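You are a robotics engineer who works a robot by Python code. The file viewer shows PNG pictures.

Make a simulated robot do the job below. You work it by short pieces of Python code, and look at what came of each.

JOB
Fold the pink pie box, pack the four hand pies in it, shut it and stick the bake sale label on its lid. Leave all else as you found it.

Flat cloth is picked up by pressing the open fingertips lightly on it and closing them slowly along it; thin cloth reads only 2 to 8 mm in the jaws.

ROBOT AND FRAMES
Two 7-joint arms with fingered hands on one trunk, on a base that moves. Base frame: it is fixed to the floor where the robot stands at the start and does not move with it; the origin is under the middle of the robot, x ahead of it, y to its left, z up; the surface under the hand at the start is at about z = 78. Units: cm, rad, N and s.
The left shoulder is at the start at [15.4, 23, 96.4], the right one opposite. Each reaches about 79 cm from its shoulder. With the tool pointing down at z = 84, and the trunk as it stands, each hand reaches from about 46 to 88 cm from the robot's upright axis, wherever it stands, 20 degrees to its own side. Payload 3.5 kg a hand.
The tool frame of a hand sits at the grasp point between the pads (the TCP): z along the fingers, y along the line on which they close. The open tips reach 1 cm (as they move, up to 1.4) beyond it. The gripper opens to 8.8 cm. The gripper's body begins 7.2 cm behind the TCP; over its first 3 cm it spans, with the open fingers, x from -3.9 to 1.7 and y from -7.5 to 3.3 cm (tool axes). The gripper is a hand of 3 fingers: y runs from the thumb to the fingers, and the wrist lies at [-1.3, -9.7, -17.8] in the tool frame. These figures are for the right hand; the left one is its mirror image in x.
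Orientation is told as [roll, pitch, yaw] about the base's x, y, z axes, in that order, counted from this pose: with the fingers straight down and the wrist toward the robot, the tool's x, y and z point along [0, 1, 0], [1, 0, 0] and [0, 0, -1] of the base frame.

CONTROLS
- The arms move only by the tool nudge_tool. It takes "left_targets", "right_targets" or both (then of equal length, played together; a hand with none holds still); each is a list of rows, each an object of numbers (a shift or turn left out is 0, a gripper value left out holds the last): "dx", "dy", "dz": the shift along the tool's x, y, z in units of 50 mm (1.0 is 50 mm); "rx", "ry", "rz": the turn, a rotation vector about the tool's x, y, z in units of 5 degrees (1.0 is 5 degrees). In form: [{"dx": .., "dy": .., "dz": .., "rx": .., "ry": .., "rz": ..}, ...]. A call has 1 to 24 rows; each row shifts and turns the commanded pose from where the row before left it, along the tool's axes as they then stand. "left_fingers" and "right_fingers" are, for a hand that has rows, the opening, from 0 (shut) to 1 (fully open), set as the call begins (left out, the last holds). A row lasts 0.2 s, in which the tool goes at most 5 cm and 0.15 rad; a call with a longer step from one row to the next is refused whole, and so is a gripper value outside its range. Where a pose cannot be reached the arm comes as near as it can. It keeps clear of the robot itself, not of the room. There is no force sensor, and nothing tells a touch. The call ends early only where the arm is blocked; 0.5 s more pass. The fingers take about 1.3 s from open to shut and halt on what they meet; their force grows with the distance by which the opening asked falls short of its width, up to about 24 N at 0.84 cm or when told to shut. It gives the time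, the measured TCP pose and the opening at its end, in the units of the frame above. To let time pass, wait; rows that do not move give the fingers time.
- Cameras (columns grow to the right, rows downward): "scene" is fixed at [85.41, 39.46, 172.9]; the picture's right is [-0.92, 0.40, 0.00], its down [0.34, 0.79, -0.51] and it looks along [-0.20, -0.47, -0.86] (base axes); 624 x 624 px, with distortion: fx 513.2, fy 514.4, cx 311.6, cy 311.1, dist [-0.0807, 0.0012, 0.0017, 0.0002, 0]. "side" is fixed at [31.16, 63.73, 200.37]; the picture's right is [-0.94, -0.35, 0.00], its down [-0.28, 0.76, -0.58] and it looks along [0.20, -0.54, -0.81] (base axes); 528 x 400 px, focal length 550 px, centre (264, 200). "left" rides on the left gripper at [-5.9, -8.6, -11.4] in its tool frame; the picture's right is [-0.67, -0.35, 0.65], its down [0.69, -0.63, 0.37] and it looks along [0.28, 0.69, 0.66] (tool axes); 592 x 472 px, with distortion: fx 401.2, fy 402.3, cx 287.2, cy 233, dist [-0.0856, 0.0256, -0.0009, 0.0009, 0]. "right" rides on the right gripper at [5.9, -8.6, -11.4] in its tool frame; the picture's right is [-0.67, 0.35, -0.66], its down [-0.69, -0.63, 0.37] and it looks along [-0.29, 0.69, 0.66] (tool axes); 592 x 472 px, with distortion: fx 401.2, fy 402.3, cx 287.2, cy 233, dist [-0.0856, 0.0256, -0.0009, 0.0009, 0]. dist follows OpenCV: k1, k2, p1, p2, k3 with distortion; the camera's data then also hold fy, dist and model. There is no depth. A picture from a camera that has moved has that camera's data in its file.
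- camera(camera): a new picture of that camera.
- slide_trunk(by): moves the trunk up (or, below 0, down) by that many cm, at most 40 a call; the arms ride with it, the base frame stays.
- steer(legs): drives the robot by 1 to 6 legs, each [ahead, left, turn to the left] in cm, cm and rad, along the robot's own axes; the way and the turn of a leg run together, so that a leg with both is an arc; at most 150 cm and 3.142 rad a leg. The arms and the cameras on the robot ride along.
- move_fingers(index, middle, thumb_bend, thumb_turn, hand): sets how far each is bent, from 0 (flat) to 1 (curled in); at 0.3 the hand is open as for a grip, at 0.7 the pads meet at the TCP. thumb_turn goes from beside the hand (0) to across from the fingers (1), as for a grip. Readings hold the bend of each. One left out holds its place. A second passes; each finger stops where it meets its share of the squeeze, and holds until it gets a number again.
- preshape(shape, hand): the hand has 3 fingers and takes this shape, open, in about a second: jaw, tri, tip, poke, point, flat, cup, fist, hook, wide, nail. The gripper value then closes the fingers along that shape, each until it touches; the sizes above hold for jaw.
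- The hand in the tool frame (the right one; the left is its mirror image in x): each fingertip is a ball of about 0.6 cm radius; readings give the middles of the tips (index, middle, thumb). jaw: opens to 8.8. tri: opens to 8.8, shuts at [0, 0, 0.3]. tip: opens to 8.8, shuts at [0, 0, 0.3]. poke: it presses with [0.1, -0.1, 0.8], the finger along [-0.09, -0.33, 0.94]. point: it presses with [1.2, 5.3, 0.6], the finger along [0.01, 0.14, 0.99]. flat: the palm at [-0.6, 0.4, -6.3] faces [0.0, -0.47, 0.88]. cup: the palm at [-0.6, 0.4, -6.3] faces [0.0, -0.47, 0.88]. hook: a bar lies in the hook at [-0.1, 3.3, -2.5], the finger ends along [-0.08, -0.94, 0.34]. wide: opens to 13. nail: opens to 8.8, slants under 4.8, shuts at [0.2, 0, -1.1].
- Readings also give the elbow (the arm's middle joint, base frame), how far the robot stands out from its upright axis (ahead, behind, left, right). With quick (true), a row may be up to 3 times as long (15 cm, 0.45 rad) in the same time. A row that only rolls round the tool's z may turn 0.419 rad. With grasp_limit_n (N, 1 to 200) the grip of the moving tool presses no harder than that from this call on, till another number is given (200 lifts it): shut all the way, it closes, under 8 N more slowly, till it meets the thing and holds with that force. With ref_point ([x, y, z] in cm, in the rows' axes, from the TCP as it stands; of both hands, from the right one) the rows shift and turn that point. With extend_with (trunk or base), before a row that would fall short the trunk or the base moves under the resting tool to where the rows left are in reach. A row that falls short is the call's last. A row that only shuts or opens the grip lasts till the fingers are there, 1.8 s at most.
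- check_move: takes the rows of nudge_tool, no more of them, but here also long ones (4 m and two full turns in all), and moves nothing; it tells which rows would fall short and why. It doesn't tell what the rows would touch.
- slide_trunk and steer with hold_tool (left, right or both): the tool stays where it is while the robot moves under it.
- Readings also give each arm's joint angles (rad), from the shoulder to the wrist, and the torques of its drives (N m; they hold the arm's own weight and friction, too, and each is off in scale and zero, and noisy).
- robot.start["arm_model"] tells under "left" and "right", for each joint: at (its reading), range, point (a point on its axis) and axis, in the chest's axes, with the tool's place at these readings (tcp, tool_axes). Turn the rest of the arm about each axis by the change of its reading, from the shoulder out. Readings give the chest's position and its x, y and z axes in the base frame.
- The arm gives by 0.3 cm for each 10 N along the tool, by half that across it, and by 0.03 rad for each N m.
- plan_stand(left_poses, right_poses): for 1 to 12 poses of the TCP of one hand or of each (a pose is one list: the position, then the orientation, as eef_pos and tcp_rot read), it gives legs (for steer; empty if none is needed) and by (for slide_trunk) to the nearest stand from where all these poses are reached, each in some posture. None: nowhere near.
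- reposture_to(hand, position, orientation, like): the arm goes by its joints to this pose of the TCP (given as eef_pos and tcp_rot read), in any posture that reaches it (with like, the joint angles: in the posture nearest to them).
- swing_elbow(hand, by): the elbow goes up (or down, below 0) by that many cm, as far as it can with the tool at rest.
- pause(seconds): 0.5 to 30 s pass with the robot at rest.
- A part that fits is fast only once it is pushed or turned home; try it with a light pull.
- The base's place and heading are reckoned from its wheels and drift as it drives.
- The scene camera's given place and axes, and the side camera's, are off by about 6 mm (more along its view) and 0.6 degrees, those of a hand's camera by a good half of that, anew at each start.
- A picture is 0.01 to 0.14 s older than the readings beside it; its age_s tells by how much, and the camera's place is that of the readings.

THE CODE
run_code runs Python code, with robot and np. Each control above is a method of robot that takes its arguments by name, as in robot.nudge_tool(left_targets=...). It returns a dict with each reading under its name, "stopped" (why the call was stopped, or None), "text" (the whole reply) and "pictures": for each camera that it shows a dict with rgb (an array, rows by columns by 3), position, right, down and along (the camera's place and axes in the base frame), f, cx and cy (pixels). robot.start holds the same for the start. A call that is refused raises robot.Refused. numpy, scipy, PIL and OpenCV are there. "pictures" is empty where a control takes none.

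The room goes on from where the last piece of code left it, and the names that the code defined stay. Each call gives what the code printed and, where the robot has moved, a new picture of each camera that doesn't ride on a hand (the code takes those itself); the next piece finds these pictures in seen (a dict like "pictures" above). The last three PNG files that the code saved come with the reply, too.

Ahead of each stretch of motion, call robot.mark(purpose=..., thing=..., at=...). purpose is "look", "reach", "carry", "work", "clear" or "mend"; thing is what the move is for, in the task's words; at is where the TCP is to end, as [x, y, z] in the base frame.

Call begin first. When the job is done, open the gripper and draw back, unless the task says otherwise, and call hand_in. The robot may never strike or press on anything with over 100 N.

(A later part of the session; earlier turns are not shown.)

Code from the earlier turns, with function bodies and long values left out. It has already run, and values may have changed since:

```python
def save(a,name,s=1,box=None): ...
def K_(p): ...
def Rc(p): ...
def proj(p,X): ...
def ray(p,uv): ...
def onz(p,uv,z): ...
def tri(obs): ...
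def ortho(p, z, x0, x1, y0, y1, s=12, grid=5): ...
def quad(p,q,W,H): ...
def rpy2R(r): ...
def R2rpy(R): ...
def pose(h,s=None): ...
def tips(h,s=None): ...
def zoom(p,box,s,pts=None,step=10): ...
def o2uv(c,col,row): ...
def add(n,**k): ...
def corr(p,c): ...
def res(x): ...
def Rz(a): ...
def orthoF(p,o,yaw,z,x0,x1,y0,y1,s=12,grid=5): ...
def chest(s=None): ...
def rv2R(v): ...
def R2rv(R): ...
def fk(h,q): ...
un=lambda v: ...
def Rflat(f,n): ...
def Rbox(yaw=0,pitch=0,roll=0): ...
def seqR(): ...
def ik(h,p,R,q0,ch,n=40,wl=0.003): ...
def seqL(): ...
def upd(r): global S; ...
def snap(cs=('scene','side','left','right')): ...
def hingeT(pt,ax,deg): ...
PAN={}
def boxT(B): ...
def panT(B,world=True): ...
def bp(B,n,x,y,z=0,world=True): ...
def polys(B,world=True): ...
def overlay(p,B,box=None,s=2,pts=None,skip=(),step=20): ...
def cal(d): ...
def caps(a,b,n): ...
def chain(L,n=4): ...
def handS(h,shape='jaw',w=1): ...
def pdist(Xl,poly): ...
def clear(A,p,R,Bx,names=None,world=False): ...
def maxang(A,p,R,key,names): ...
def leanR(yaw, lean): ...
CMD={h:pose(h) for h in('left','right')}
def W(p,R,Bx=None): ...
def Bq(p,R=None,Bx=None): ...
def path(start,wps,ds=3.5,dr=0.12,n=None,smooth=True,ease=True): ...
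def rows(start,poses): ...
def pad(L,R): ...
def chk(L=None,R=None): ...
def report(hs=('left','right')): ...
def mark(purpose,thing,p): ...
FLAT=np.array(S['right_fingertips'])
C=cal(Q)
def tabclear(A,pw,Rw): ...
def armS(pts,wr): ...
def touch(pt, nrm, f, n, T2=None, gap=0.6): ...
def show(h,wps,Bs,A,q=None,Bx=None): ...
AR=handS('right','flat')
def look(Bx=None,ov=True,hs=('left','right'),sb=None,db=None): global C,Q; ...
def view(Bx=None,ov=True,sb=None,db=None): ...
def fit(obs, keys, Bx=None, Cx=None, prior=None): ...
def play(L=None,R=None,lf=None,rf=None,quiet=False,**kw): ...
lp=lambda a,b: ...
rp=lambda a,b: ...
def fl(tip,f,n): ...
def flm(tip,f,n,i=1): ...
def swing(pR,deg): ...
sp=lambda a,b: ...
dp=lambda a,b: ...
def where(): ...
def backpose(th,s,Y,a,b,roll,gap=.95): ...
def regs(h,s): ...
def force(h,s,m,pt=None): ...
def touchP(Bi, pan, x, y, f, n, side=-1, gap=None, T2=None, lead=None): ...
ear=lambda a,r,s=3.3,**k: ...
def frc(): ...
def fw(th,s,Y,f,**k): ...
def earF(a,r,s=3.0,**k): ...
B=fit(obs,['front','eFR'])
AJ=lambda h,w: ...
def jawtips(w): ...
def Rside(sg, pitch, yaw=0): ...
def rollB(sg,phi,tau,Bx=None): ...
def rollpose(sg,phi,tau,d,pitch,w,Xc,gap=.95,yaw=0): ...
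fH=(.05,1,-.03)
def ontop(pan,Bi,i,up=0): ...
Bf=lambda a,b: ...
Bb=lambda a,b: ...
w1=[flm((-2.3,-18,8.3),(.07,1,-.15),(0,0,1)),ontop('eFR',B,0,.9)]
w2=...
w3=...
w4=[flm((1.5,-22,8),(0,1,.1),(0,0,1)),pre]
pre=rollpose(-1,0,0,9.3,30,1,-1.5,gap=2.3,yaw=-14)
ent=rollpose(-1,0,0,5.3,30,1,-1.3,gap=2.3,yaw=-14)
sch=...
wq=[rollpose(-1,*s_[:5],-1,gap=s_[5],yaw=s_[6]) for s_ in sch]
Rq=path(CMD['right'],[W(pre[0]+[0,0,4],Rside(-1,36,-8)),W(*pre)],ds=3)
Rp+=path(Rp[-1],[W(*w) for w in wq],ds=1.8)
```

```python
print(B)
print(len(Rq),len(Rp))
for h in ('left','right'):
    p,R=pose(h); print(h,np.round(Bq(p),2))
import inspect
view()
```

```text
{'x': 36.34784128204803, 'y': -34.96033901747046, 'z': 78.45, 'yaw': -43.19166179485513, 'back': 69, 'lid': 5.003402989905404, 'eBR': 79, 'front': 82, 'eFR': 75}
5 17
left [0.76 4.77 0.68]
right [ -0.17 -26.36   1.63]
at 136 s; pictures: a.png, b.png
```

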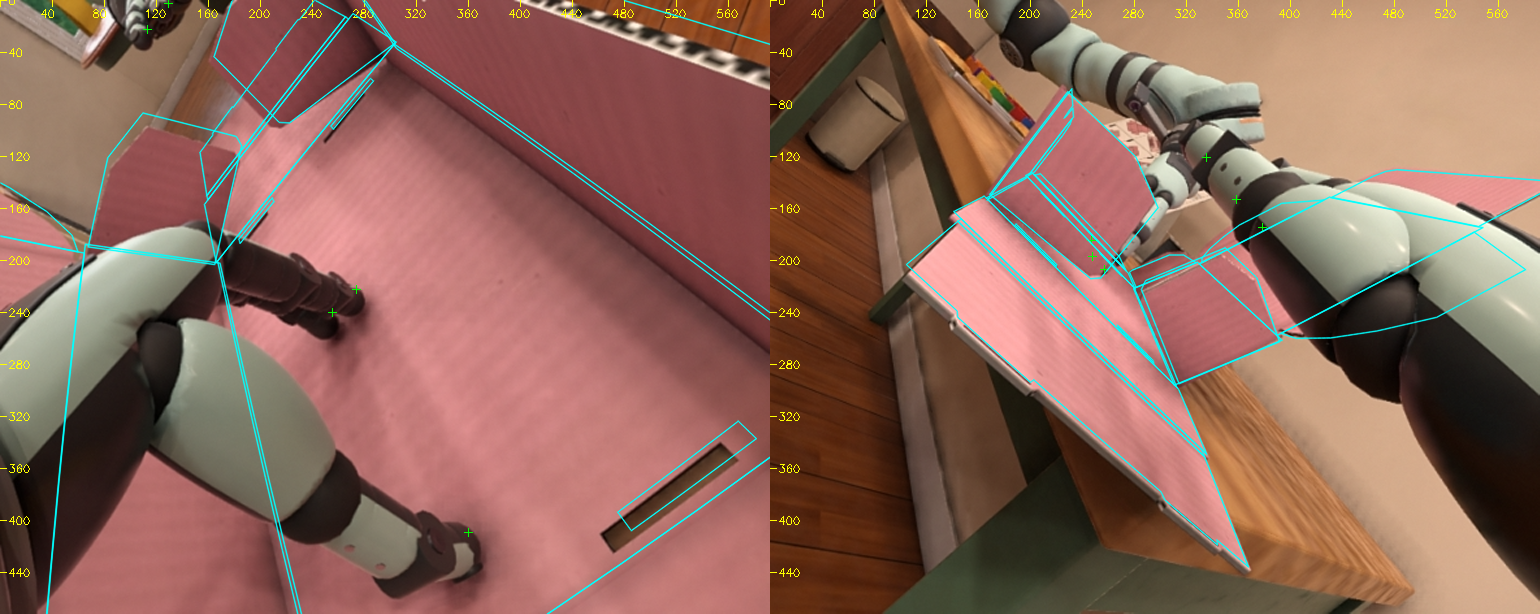

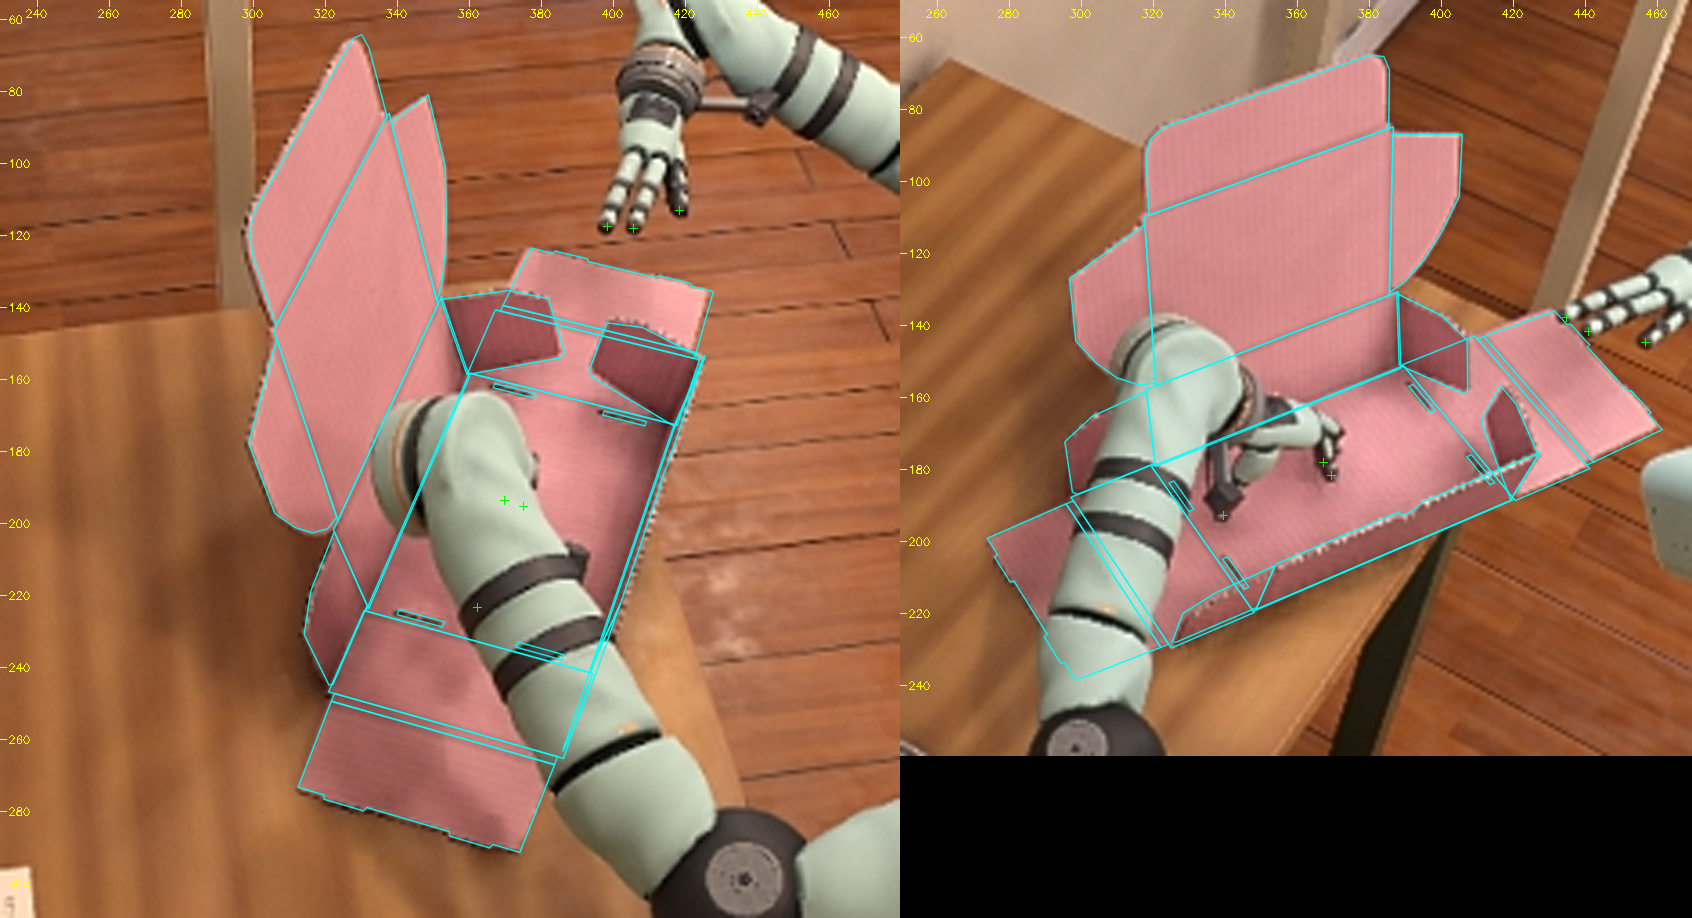

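```python
for p,R in Rq+Rp:
    pb,Rb=Bq(p,R); print(pb.round(1),Rb[:,2].round(2),Rb[:,1].round(2))
print(chk(None,Rq+Rp) [:300] if False else '')
mark('reach','right side wall of the pie box',Rq[-1][0])
play(None,Rq,quiet=True)
upd(robot.preshape(shape='jaw',hand='right'))
report()
look()
```

```text
[ -0.8 -28.3   1.2] [ 0.02  0.66 -0.75] [0.02 0.75 0.66]
[ -1.7 -30.5  -0.3] [ 0.06  0.73 -0.68] [0.05 0.67 0.74]
[ -2.2 -31.5  -2.3] [ 0.11  0.8  -0.59] [0.08 0.59 0.8 ]
[ -2.2 -31.5  -5. ] [ 0.18  0.83 -0.53] [0.11 0.52 0.85]
[ -2.2 -31.5  -6.4] [ 0.21  0.84 -0.5 ] [0.12 0.49 0.87]
[ -2.1 -30.7  -6.4] [ 0.21  0.84 -0.5 ] [0.12 0.49 0.87]
[ -2.1 -29.4  -6.4] [ 0.21  0.84 -0.5 ] [0.12 0.49 0.87]
[ -2.  -28.1  -6.4] [ 0.21  0.84 -0.5 ] [0.12 0.49 0.87]
[ -2.  -27.5  -6.4] [ 0.21  0.84 -0.5 ] [0.12 0.49 0.87]
[ -1.8 -27.5  -5.4] [ 0.2   0.84 -0.5 ] [0.12 0.49 0.87]
[ -1.6 -27.5  -3.6] [ 0.19  0.84 -0.5 ] [0.11 0.49 0.87]
[ -1.6 -27.2  -1.9] [ 0.19  0.85 -0.5 ] [0.11 0.49 0.87]
[ -1.6 -26.6  -0.2] [ 0.18  0.85 -0.5 ] [0.1  0.49 0.87]
[ -1.5 -25.9   1.4] [ 0.16  0.85 -0.5 ] [0.09 0.49 0.87]
[ -1.5 -24.8   2.8] [ 0.15  0.85 -0.5 ] [0.08 0.49 0.87]
[ -1.4 -23.6   4.1] [ 0.13  0.85 -0.51] [0.07 0.5  0.86]
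[ -1.4 -22.2   5.2] [ 0.11  0.85 -0.52] [0.06 0.51 0.86]
[ -1.3 -20.7   6.1] [ 0.09  0.84 -0.53] [0.05 0.53 0.85]
[ -1.2 -19.    6.8] [ 0.06  0.83 -0.55] [0.04 0.55 0.83]
[ -1.2 -17.3   7.3] [ 0.04  0.82 -0.58] [0.03 0.58 0.82]
[ -1.1 -15.6   7.5] [ 0.01  0.8  -0.6 ] [0.01 0.6  0.8 ]
[ -1.  -14.8   7.6] [-0.    0.79 -0.62] [0.   0.62 0.79]

EXTRA {"right joints allow a turn about the tool's z of": [3.665, -0.175]}
left tcp(box) [0.8  4.79 0.66] err [-0.11  0.09  0.44] rot [-0.1 -0.1 -0.2] w 7.69 bend [0.31, 0.3, 0.38, 0.97] 
   tips [[0.32, -0.07, 0.52], [1.71, -0.21, 0.5], [0.72, 9.5, 0.61]] 
   q [1.655, 0.707, -0.827, 1.333, 2.243, -1.628, -0.3] tau [15.56, 4.15, 3.25, 0.43, -0.14, -0.4, 0.0] elbow [-20.  32.  11.]
right tcp(box) [ -2.23 -31.6   -6.65] err [-0.08 -0.11 -0.2 ] rot [-0.3 -0.1 -0.3] w 8.18 bend [0.3, 0.29, 0.33, 0.9] 
   tips [[-2.06, -28.88, -2.39], [-0.71, -29.13, -2.48], [-3.45, -33.36, -10.64]] 
   q [0.548, 0.675, 0.443, 1.332, 2.806, -1.866, -0.829] tau [6.54, 10.07, 2.97, 4.38, 0.45, 0.34, -0.01] elbow [-34. -44.  -8.]
at 141 s; pictures: scene, side, a.png, b.png
```

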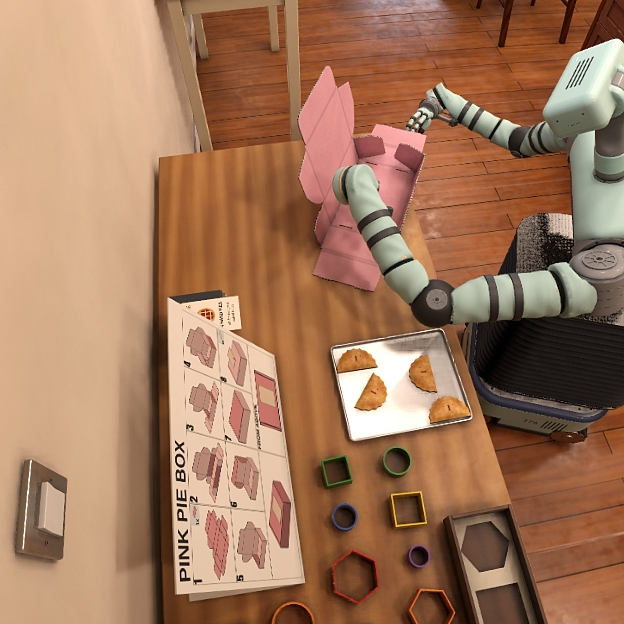

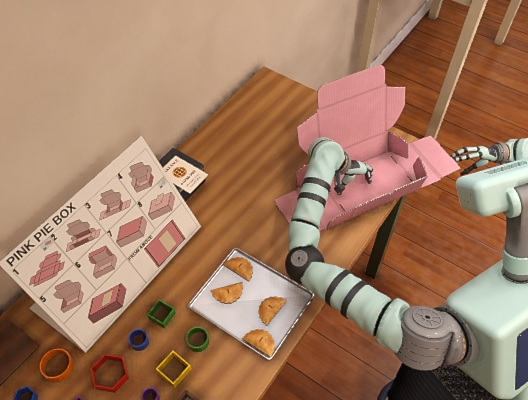

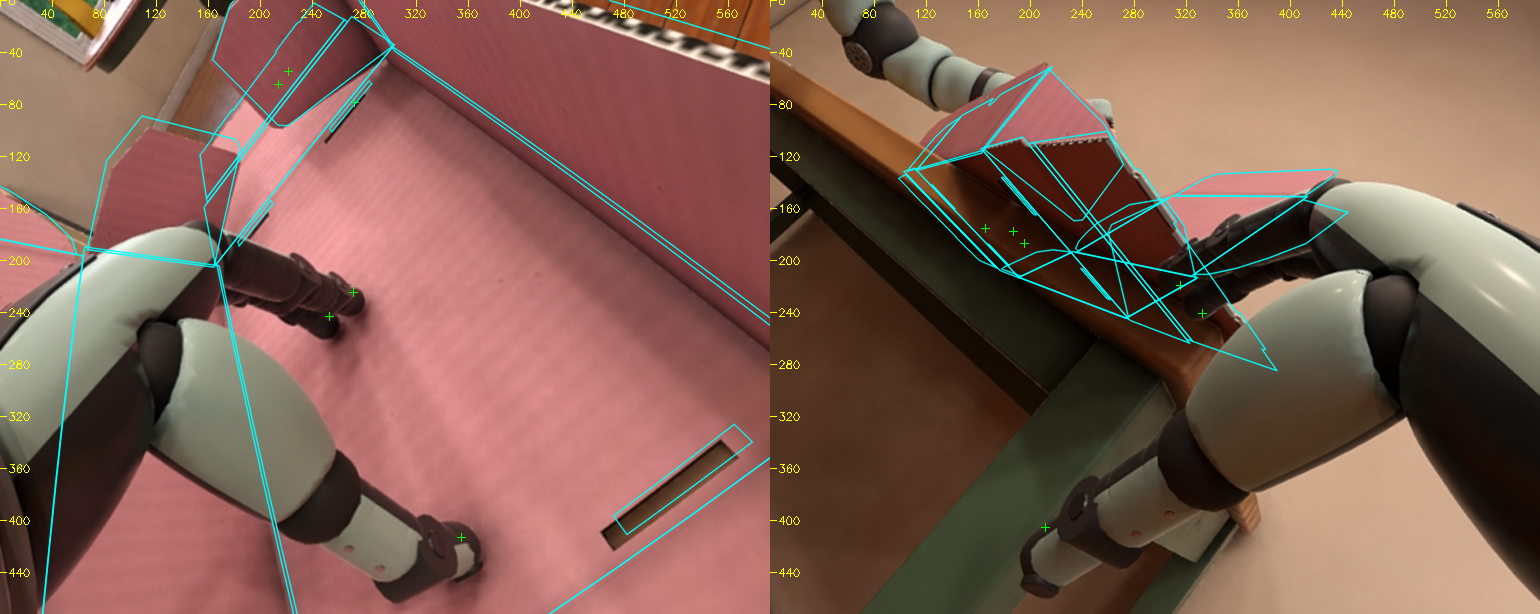

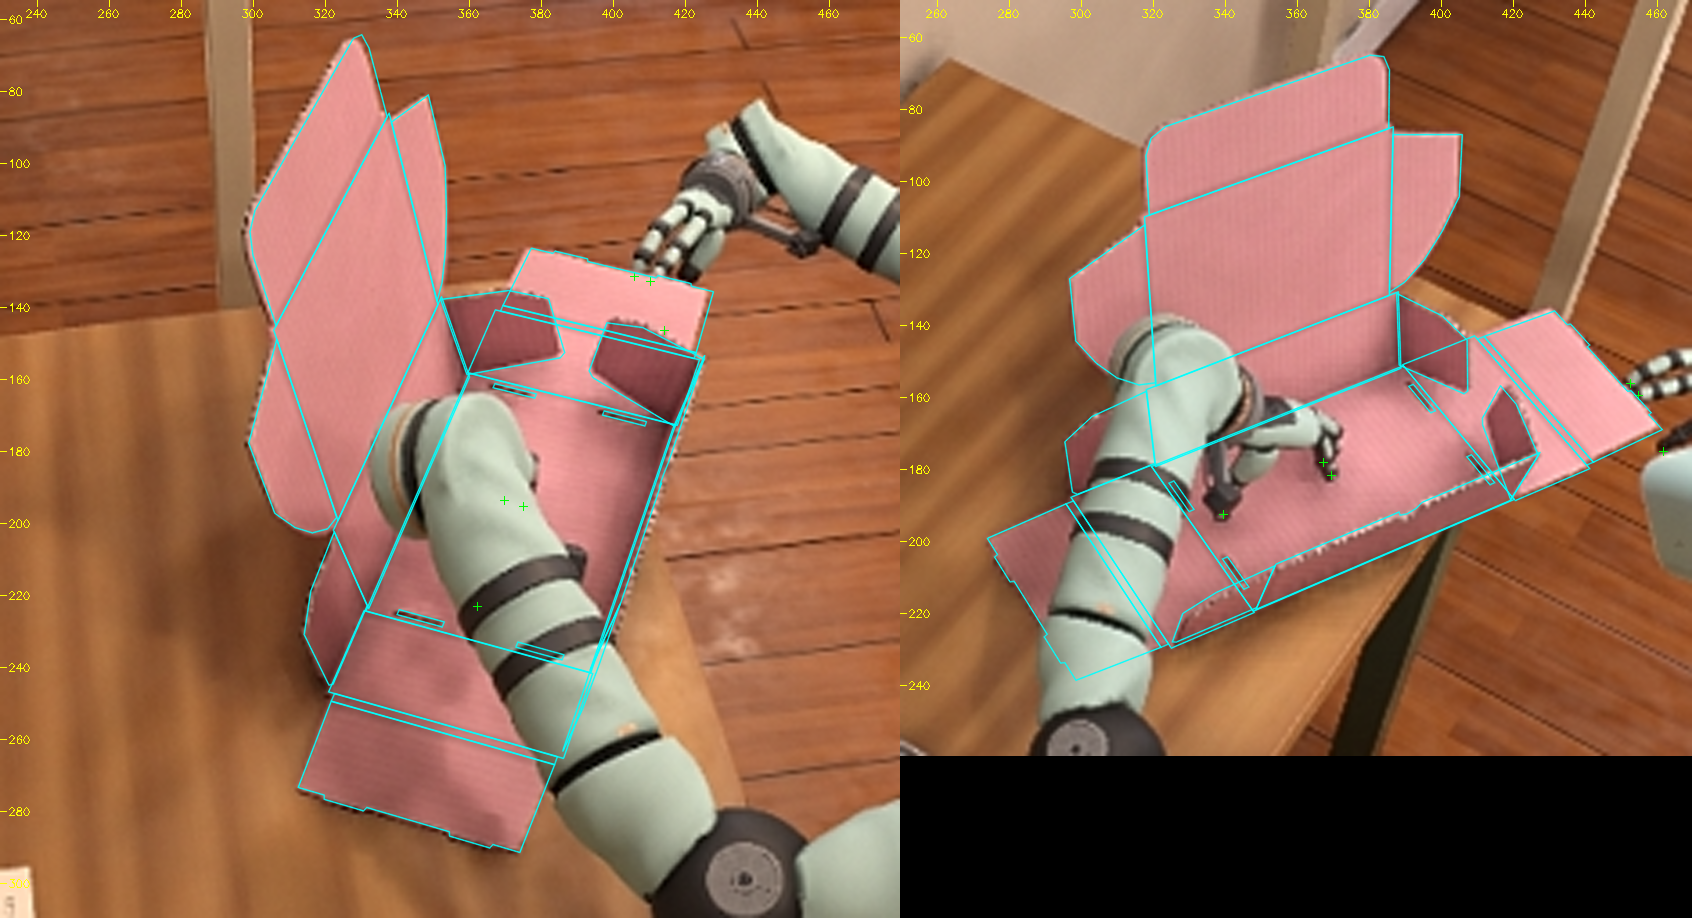

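```python
mark('work','right side wall of the pie box',Rp[-1][0])
play(None,Rp)
B.update(oR=88,sR=11,iR=11)
look()
```

```text
EXTRA {"right joints allow a turn about the tool's z of": [3.491, -0.524]}
left tcp(box) [0.78 4.77 0.68] err [-0.13  0.07  0.46] rot [-0.1 -0.1 -0.2] w 7.66 bend [0.31, 0.3, 0.38, 0.97] 
   tips [[0.3, -0.09, 0.54], [1.63, -0.15, 0.43], [0.7, 9.48, 0.63]] 
   q [1.655, 0.707, -0.826, 1.335, 2.241, -1.627, -0.298] tau [14.97, 4.47, 3.06, 0.32, -0.26, -0.47, 0.01] elbow [-20.  32.  11.]
right tcp(box) [ -0.85 -14.71   7.4 ] err [ 0.15  0.07 -0.18] rot [-0.  -0.3 -0.3] w 8.58 bend [0.31, 0.3, 0.3, 0.97] 
   tips [[-1.34, -11.49, 11.26], [-0.01, -11.47, 11.04], [-0.79, -17.72, 3.4]] 
   q [0.911, 0.737, 0.129, 1.644, 2.546, -1.564, -0.494] tau [10.04, 7.53, 3.45, 3.86, 0.25, 0.43, -0.06] elbow [-25. -41.  -3.]
at 148 s; pictures: scene, side, a.png, b.png
```

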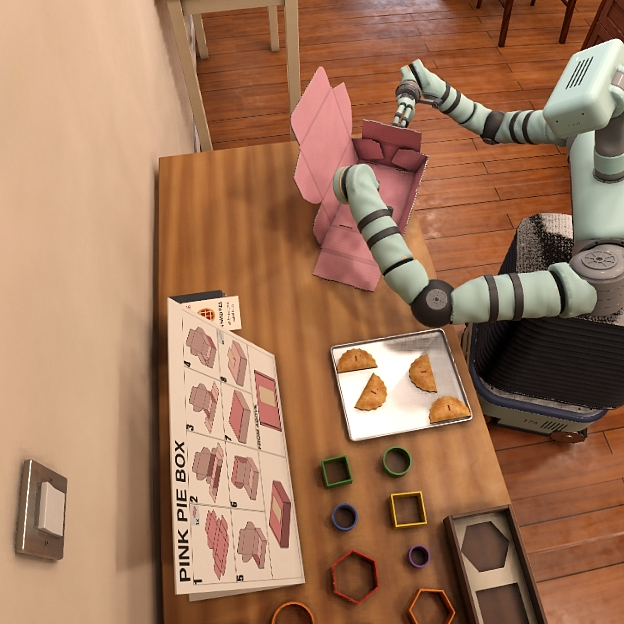

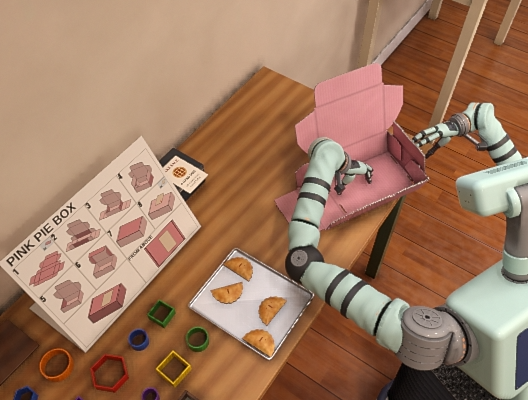

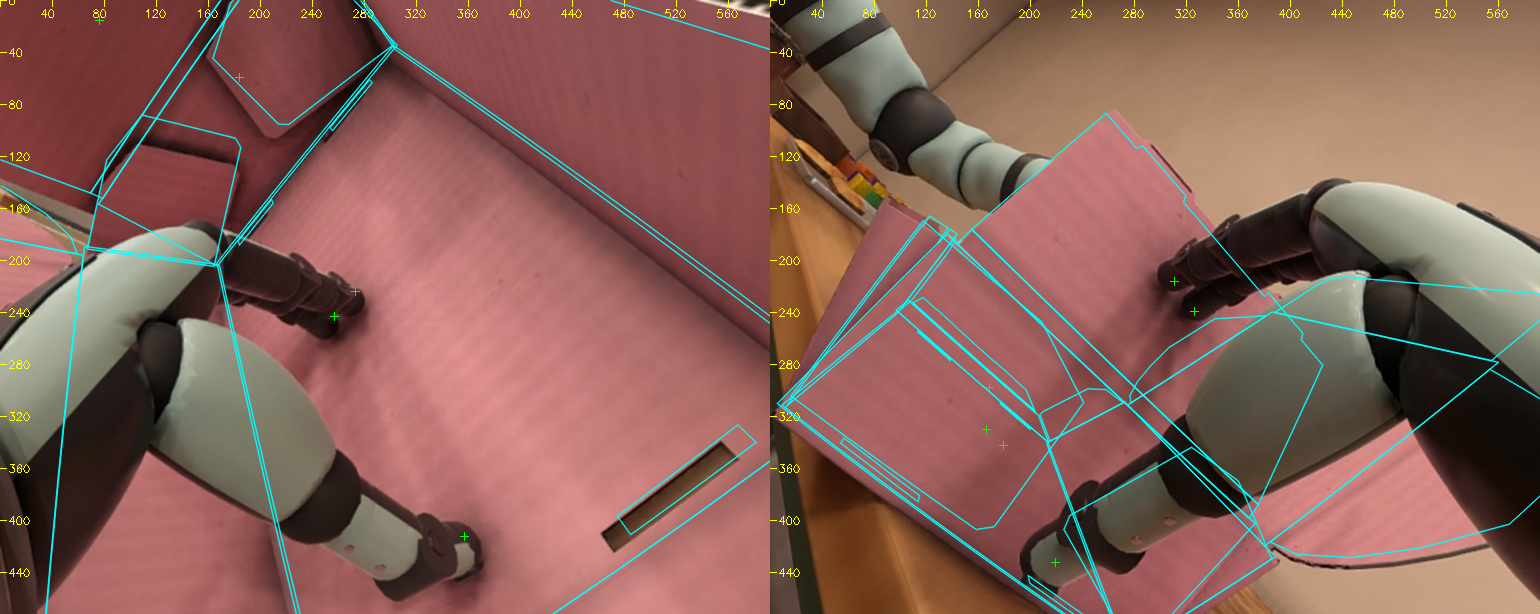

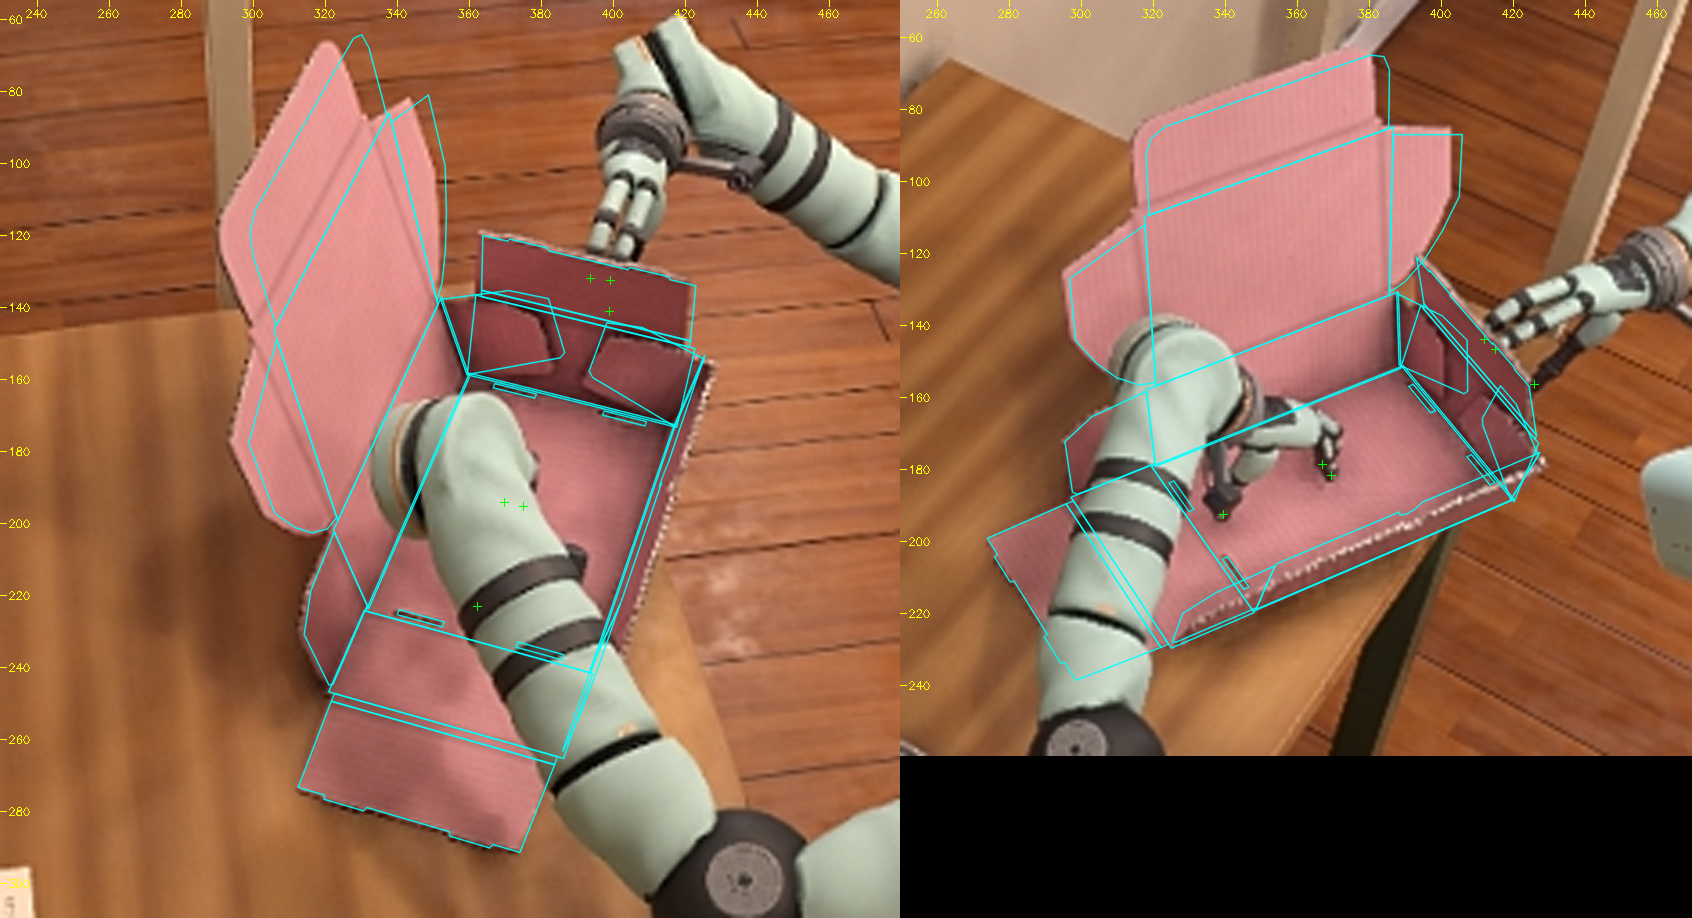

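```python
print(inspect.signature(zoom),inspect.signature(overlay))
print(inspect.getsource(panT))
for k,v in PAN.items(): print(k,v[0],v[1],v[2],np.round(v[3],2).tolist() if len(v[3])<9 else len(v[3]))
B1={**B,'front':72,'back':65,'eFR':88,'eBR':88}
a=overlay(C['scene'],None,(340,110,440,190),9,None); b=overlay(C['scene'],B1,(340,110,440,190),9,None)
save(np.hstack([a,b]),'a.png')
a=overlay(C['side'],None,(370,110,445,200),9,None); b=overlay(C['side'],B1,(370,110,445,200),9,None)
save(np.hstack([a,b]),'b.png')
a=overlay(C['left'],None,(0,0,320,240),2.8,None); b=overlay(C['left'],B1,(0,0,320,240),2.8,None)
save(np.hstack([a,b]),'c.png')
```

```text
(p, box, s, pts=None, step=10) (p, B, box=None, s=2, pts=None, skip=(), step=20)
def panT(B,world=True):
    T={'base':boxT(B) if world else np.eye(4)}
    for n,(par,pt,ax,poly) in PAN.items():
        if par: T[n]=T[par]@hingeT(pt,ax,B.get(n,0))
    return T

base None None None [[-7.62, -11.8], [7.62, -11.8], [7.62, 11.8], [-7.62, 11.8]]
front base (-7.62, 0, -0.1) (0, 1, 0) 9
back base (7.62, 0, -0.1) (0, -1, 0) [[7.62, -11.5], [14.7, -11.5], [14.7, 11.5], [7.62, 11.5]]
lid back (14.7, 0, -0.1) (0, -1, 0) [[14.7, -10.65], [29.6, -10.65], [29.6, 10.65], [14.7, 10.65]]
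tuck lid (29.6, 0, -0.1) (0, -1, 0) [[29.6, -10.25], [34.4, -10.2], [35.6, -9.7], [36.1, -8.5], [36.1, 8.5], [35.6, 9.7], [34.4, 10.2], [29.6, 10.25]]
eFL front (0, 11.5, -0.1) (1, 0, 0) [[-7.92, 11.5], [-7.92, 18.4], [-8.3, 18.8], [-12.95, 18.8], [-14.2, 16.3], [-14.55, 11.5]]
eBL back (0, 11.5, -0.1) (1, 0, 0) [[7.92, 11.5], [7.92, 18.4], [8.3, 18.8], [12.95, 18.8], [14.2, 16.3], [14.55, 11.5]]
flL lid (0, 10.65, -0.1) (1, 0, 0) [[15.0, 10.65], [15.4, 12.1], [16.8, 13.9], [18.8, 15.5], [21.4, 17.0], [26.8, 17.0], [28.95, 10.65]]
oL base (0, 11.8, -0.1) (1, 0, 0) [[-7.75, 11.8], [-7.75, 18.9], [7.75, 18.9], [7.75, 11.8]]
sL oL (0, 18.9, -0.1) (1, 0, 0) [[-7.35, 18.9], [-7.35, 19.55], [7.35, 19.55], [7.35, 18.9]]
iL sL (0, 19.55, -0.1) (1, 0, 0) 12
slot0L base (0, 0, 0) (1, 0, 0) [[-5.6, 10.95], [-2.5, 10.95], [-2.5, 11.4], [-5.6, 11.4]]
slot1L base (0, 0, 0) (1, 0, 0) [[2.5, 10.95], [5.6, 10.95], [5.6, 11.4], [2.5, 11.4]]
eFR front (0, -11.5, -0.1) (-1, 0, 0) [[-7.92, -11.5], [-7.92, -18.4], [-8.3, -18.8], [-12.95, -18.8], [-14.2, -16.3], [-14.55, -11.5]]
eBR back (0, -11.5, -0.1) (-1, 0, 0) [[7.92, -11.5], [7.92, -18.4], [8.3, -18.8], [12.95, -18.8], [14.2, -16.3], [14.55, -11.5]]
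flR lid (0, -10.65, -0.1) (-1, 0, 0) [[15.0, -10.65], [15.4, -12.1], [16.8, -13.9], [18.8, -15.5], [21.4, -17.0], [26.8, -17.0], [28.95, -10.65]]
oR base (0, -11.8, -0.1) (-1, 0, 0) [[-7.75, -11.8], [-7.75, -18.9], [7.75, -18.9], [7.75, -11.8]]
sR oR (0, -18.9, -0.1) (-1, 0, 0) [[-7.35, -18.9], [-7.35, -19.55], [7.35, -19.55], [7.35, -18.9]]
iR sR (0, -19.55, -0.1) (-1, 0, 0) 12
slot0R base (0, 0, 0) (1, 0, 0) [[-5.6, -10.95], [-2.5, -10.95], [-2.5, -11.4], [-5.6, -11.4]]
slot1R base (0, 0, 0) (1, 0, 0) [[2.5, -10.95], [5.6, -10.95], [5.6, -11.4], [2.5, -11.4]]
at 148 s; pictures: a.png, b.png, c.png
```

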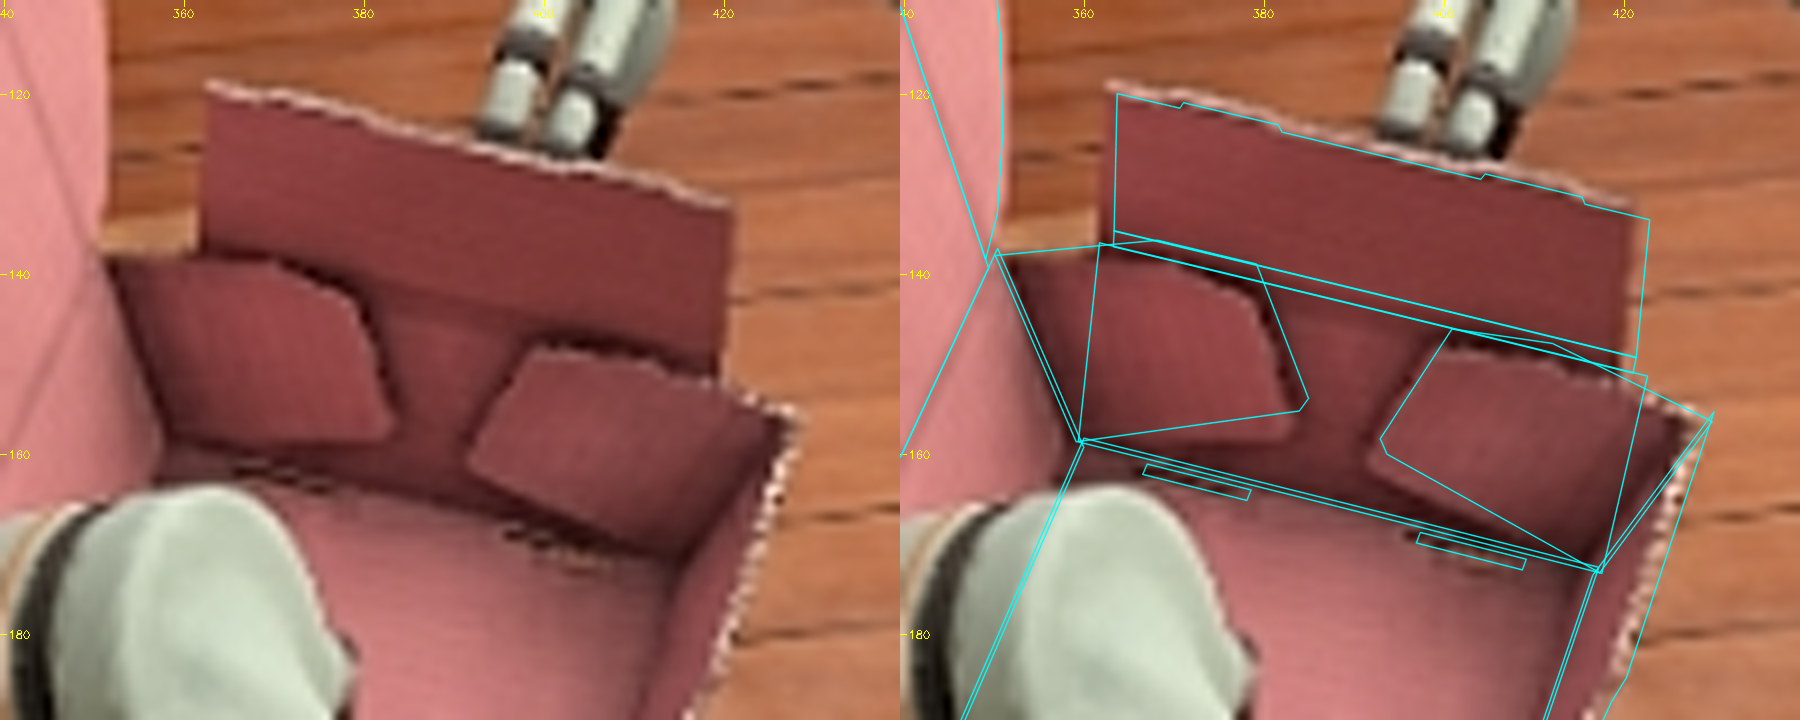

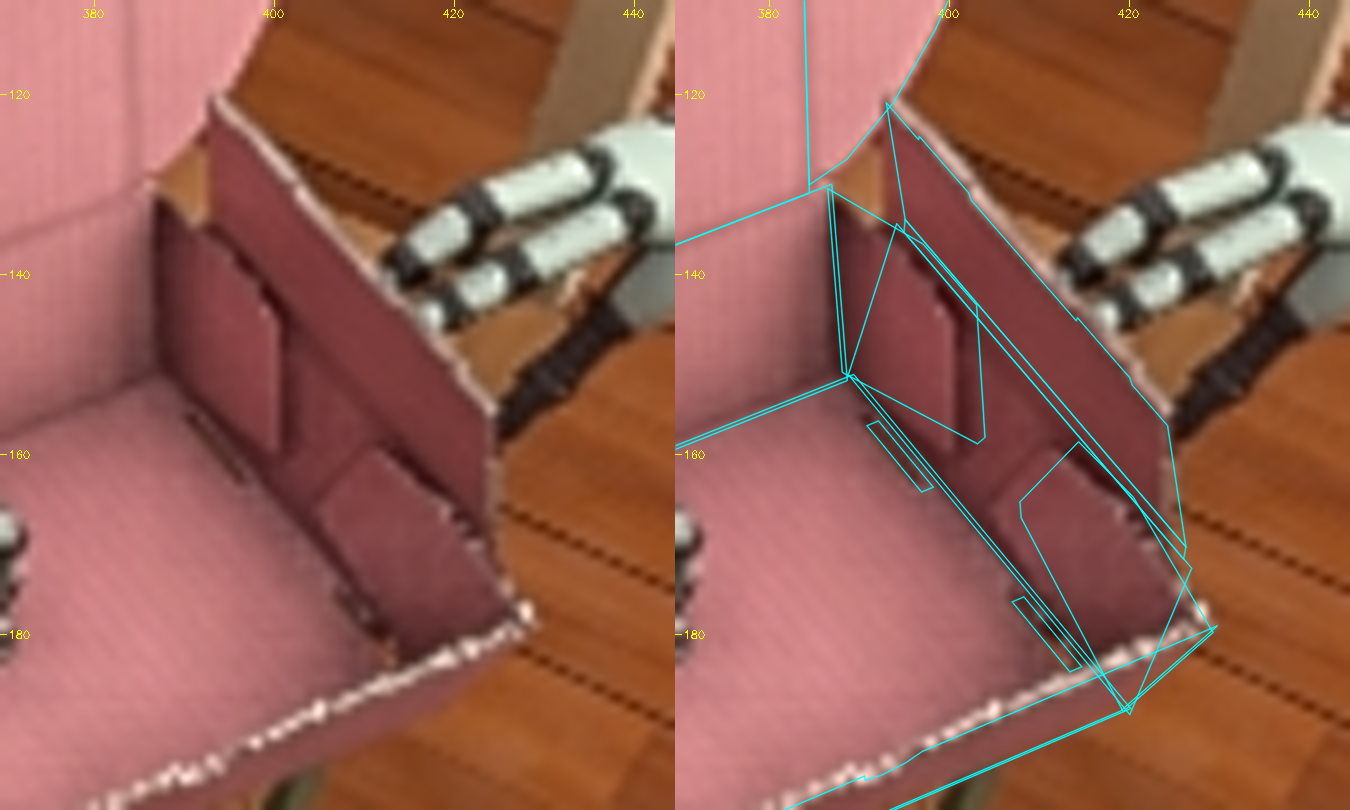

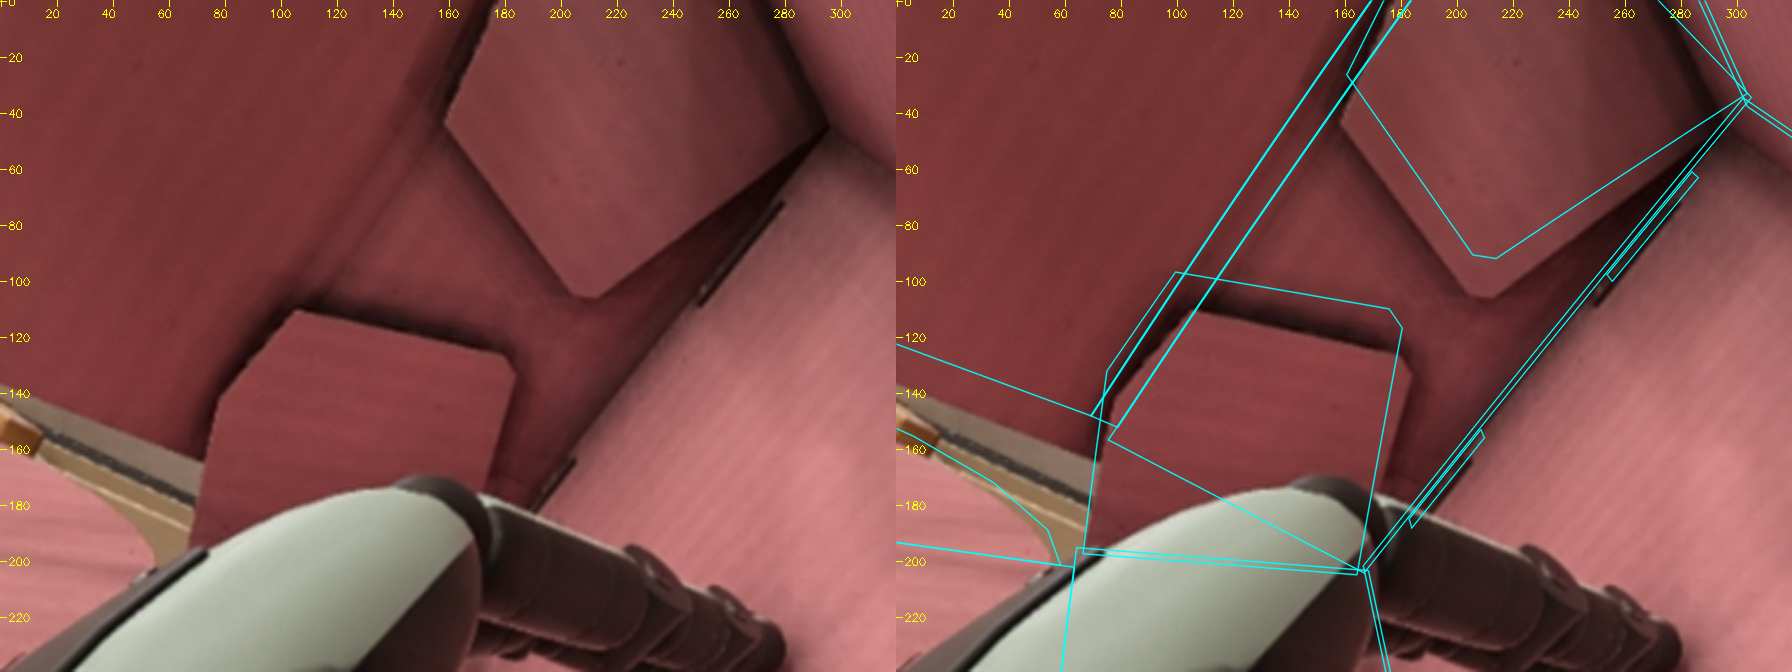

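```python
print(np.round(PAN['iR'][3],2).tolist(), np.round(PAN['front'][3],2).tolist())
sc=lambda u,v:np.array([340+u/9,110+v/9]); sd=lambda u,v:np.array([370+u/9,110+v/9])
obs=[('scene','iR',7.35,-26.5,sc(207,85)),('scene','iR',-7.35,-26.5,sc(730,207)),('scene','front',-14.7,-11.5,sc(797,412)),('scene','back',14.7,-11.5,sc(100,255)),
('scene','eBR',12.95,-18.8,sc(352,302)),('scene','eFR',-12.95,-18.8,sc(532,350)),('scene','eBR',8.1,-18.6,sc(393,432)),('scene','eFR',-8.1,-18.6,sc(468,460)),
('scene','base',7.62,-11.6,sc(160,440),0),
('side','iR',7.35,-26.5,sd(216,98)),('side','iR',-7.35,-26.5,sd(494,412)),('side','front',-14.7,-11.5,sd(532,618)),('side','back',14.7,-11.5,sd(150,186)),
('side','eBR',12.95,-18.8,sd(280,320)),('side','eFR',-12.95,-18.8,sd(375,445)),('side','base',7.62,-11.6,sd(158,375),0)]
B2=fit(obs,['x','y','yaw','front','back','eFR','eBR','oR','iR'],B1)
print(Bq(np.array([B2['x'],B2['y'],B2['z']])))
view(B2)
print(frc())
```

```text
[[-7.35, -19.55], [-7.1, -26.5], [-5.4, -26.5], [-5.3, -26.8], [-2.75, -26.8], [-2.65, -26.5], [2.65, -26.5], [2.75, -26.8], [5.3, -26.8], [5.4, -26.5], [7.1, -26.5], [7.35, -19.55]] [[-7.62, -11.5], [-7.62, 11.5], [-14.78, 11.5], [-14.78, 1.0], [-14.1, 0.7], [-13.8, 0.0], [-14.1, -0.7], [-14.78, -1.0], [-14.78, -11.5]]
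{'x': np.float64(36.66), 'y': np.float64(-34.93), 'yaw': np.float64(-42.75), 'front': np.float64(71.56), 'back': np.float64(69.99), 'eFR': np.float64(94.46), 'eBR': np.float64(93.46), 'oR': np.float64(77.84), 'iR': np.float64(26.86)} res [-2.1 -0.2  3.8  0.9  0.9  0.3 -0.7 -1.8  0.7 -1.7 -0.1 -1.3 -0.9  0.6
 -1.3  0.2  1.1  0.6 -1.5 -1.8  1.9  2.1 -0.6  0.8 -0.3 -0.8 -0.3  1.5
 -1.2 -0.6 -0.3 -1.4]
[0.20448037 0.23173137 0.        ]
F right (box axes) [ 0.2  1.8 -0.6] F left [-0.2  2.  -4. ]
None
at 148 s; pictures: a.png, b.png
```

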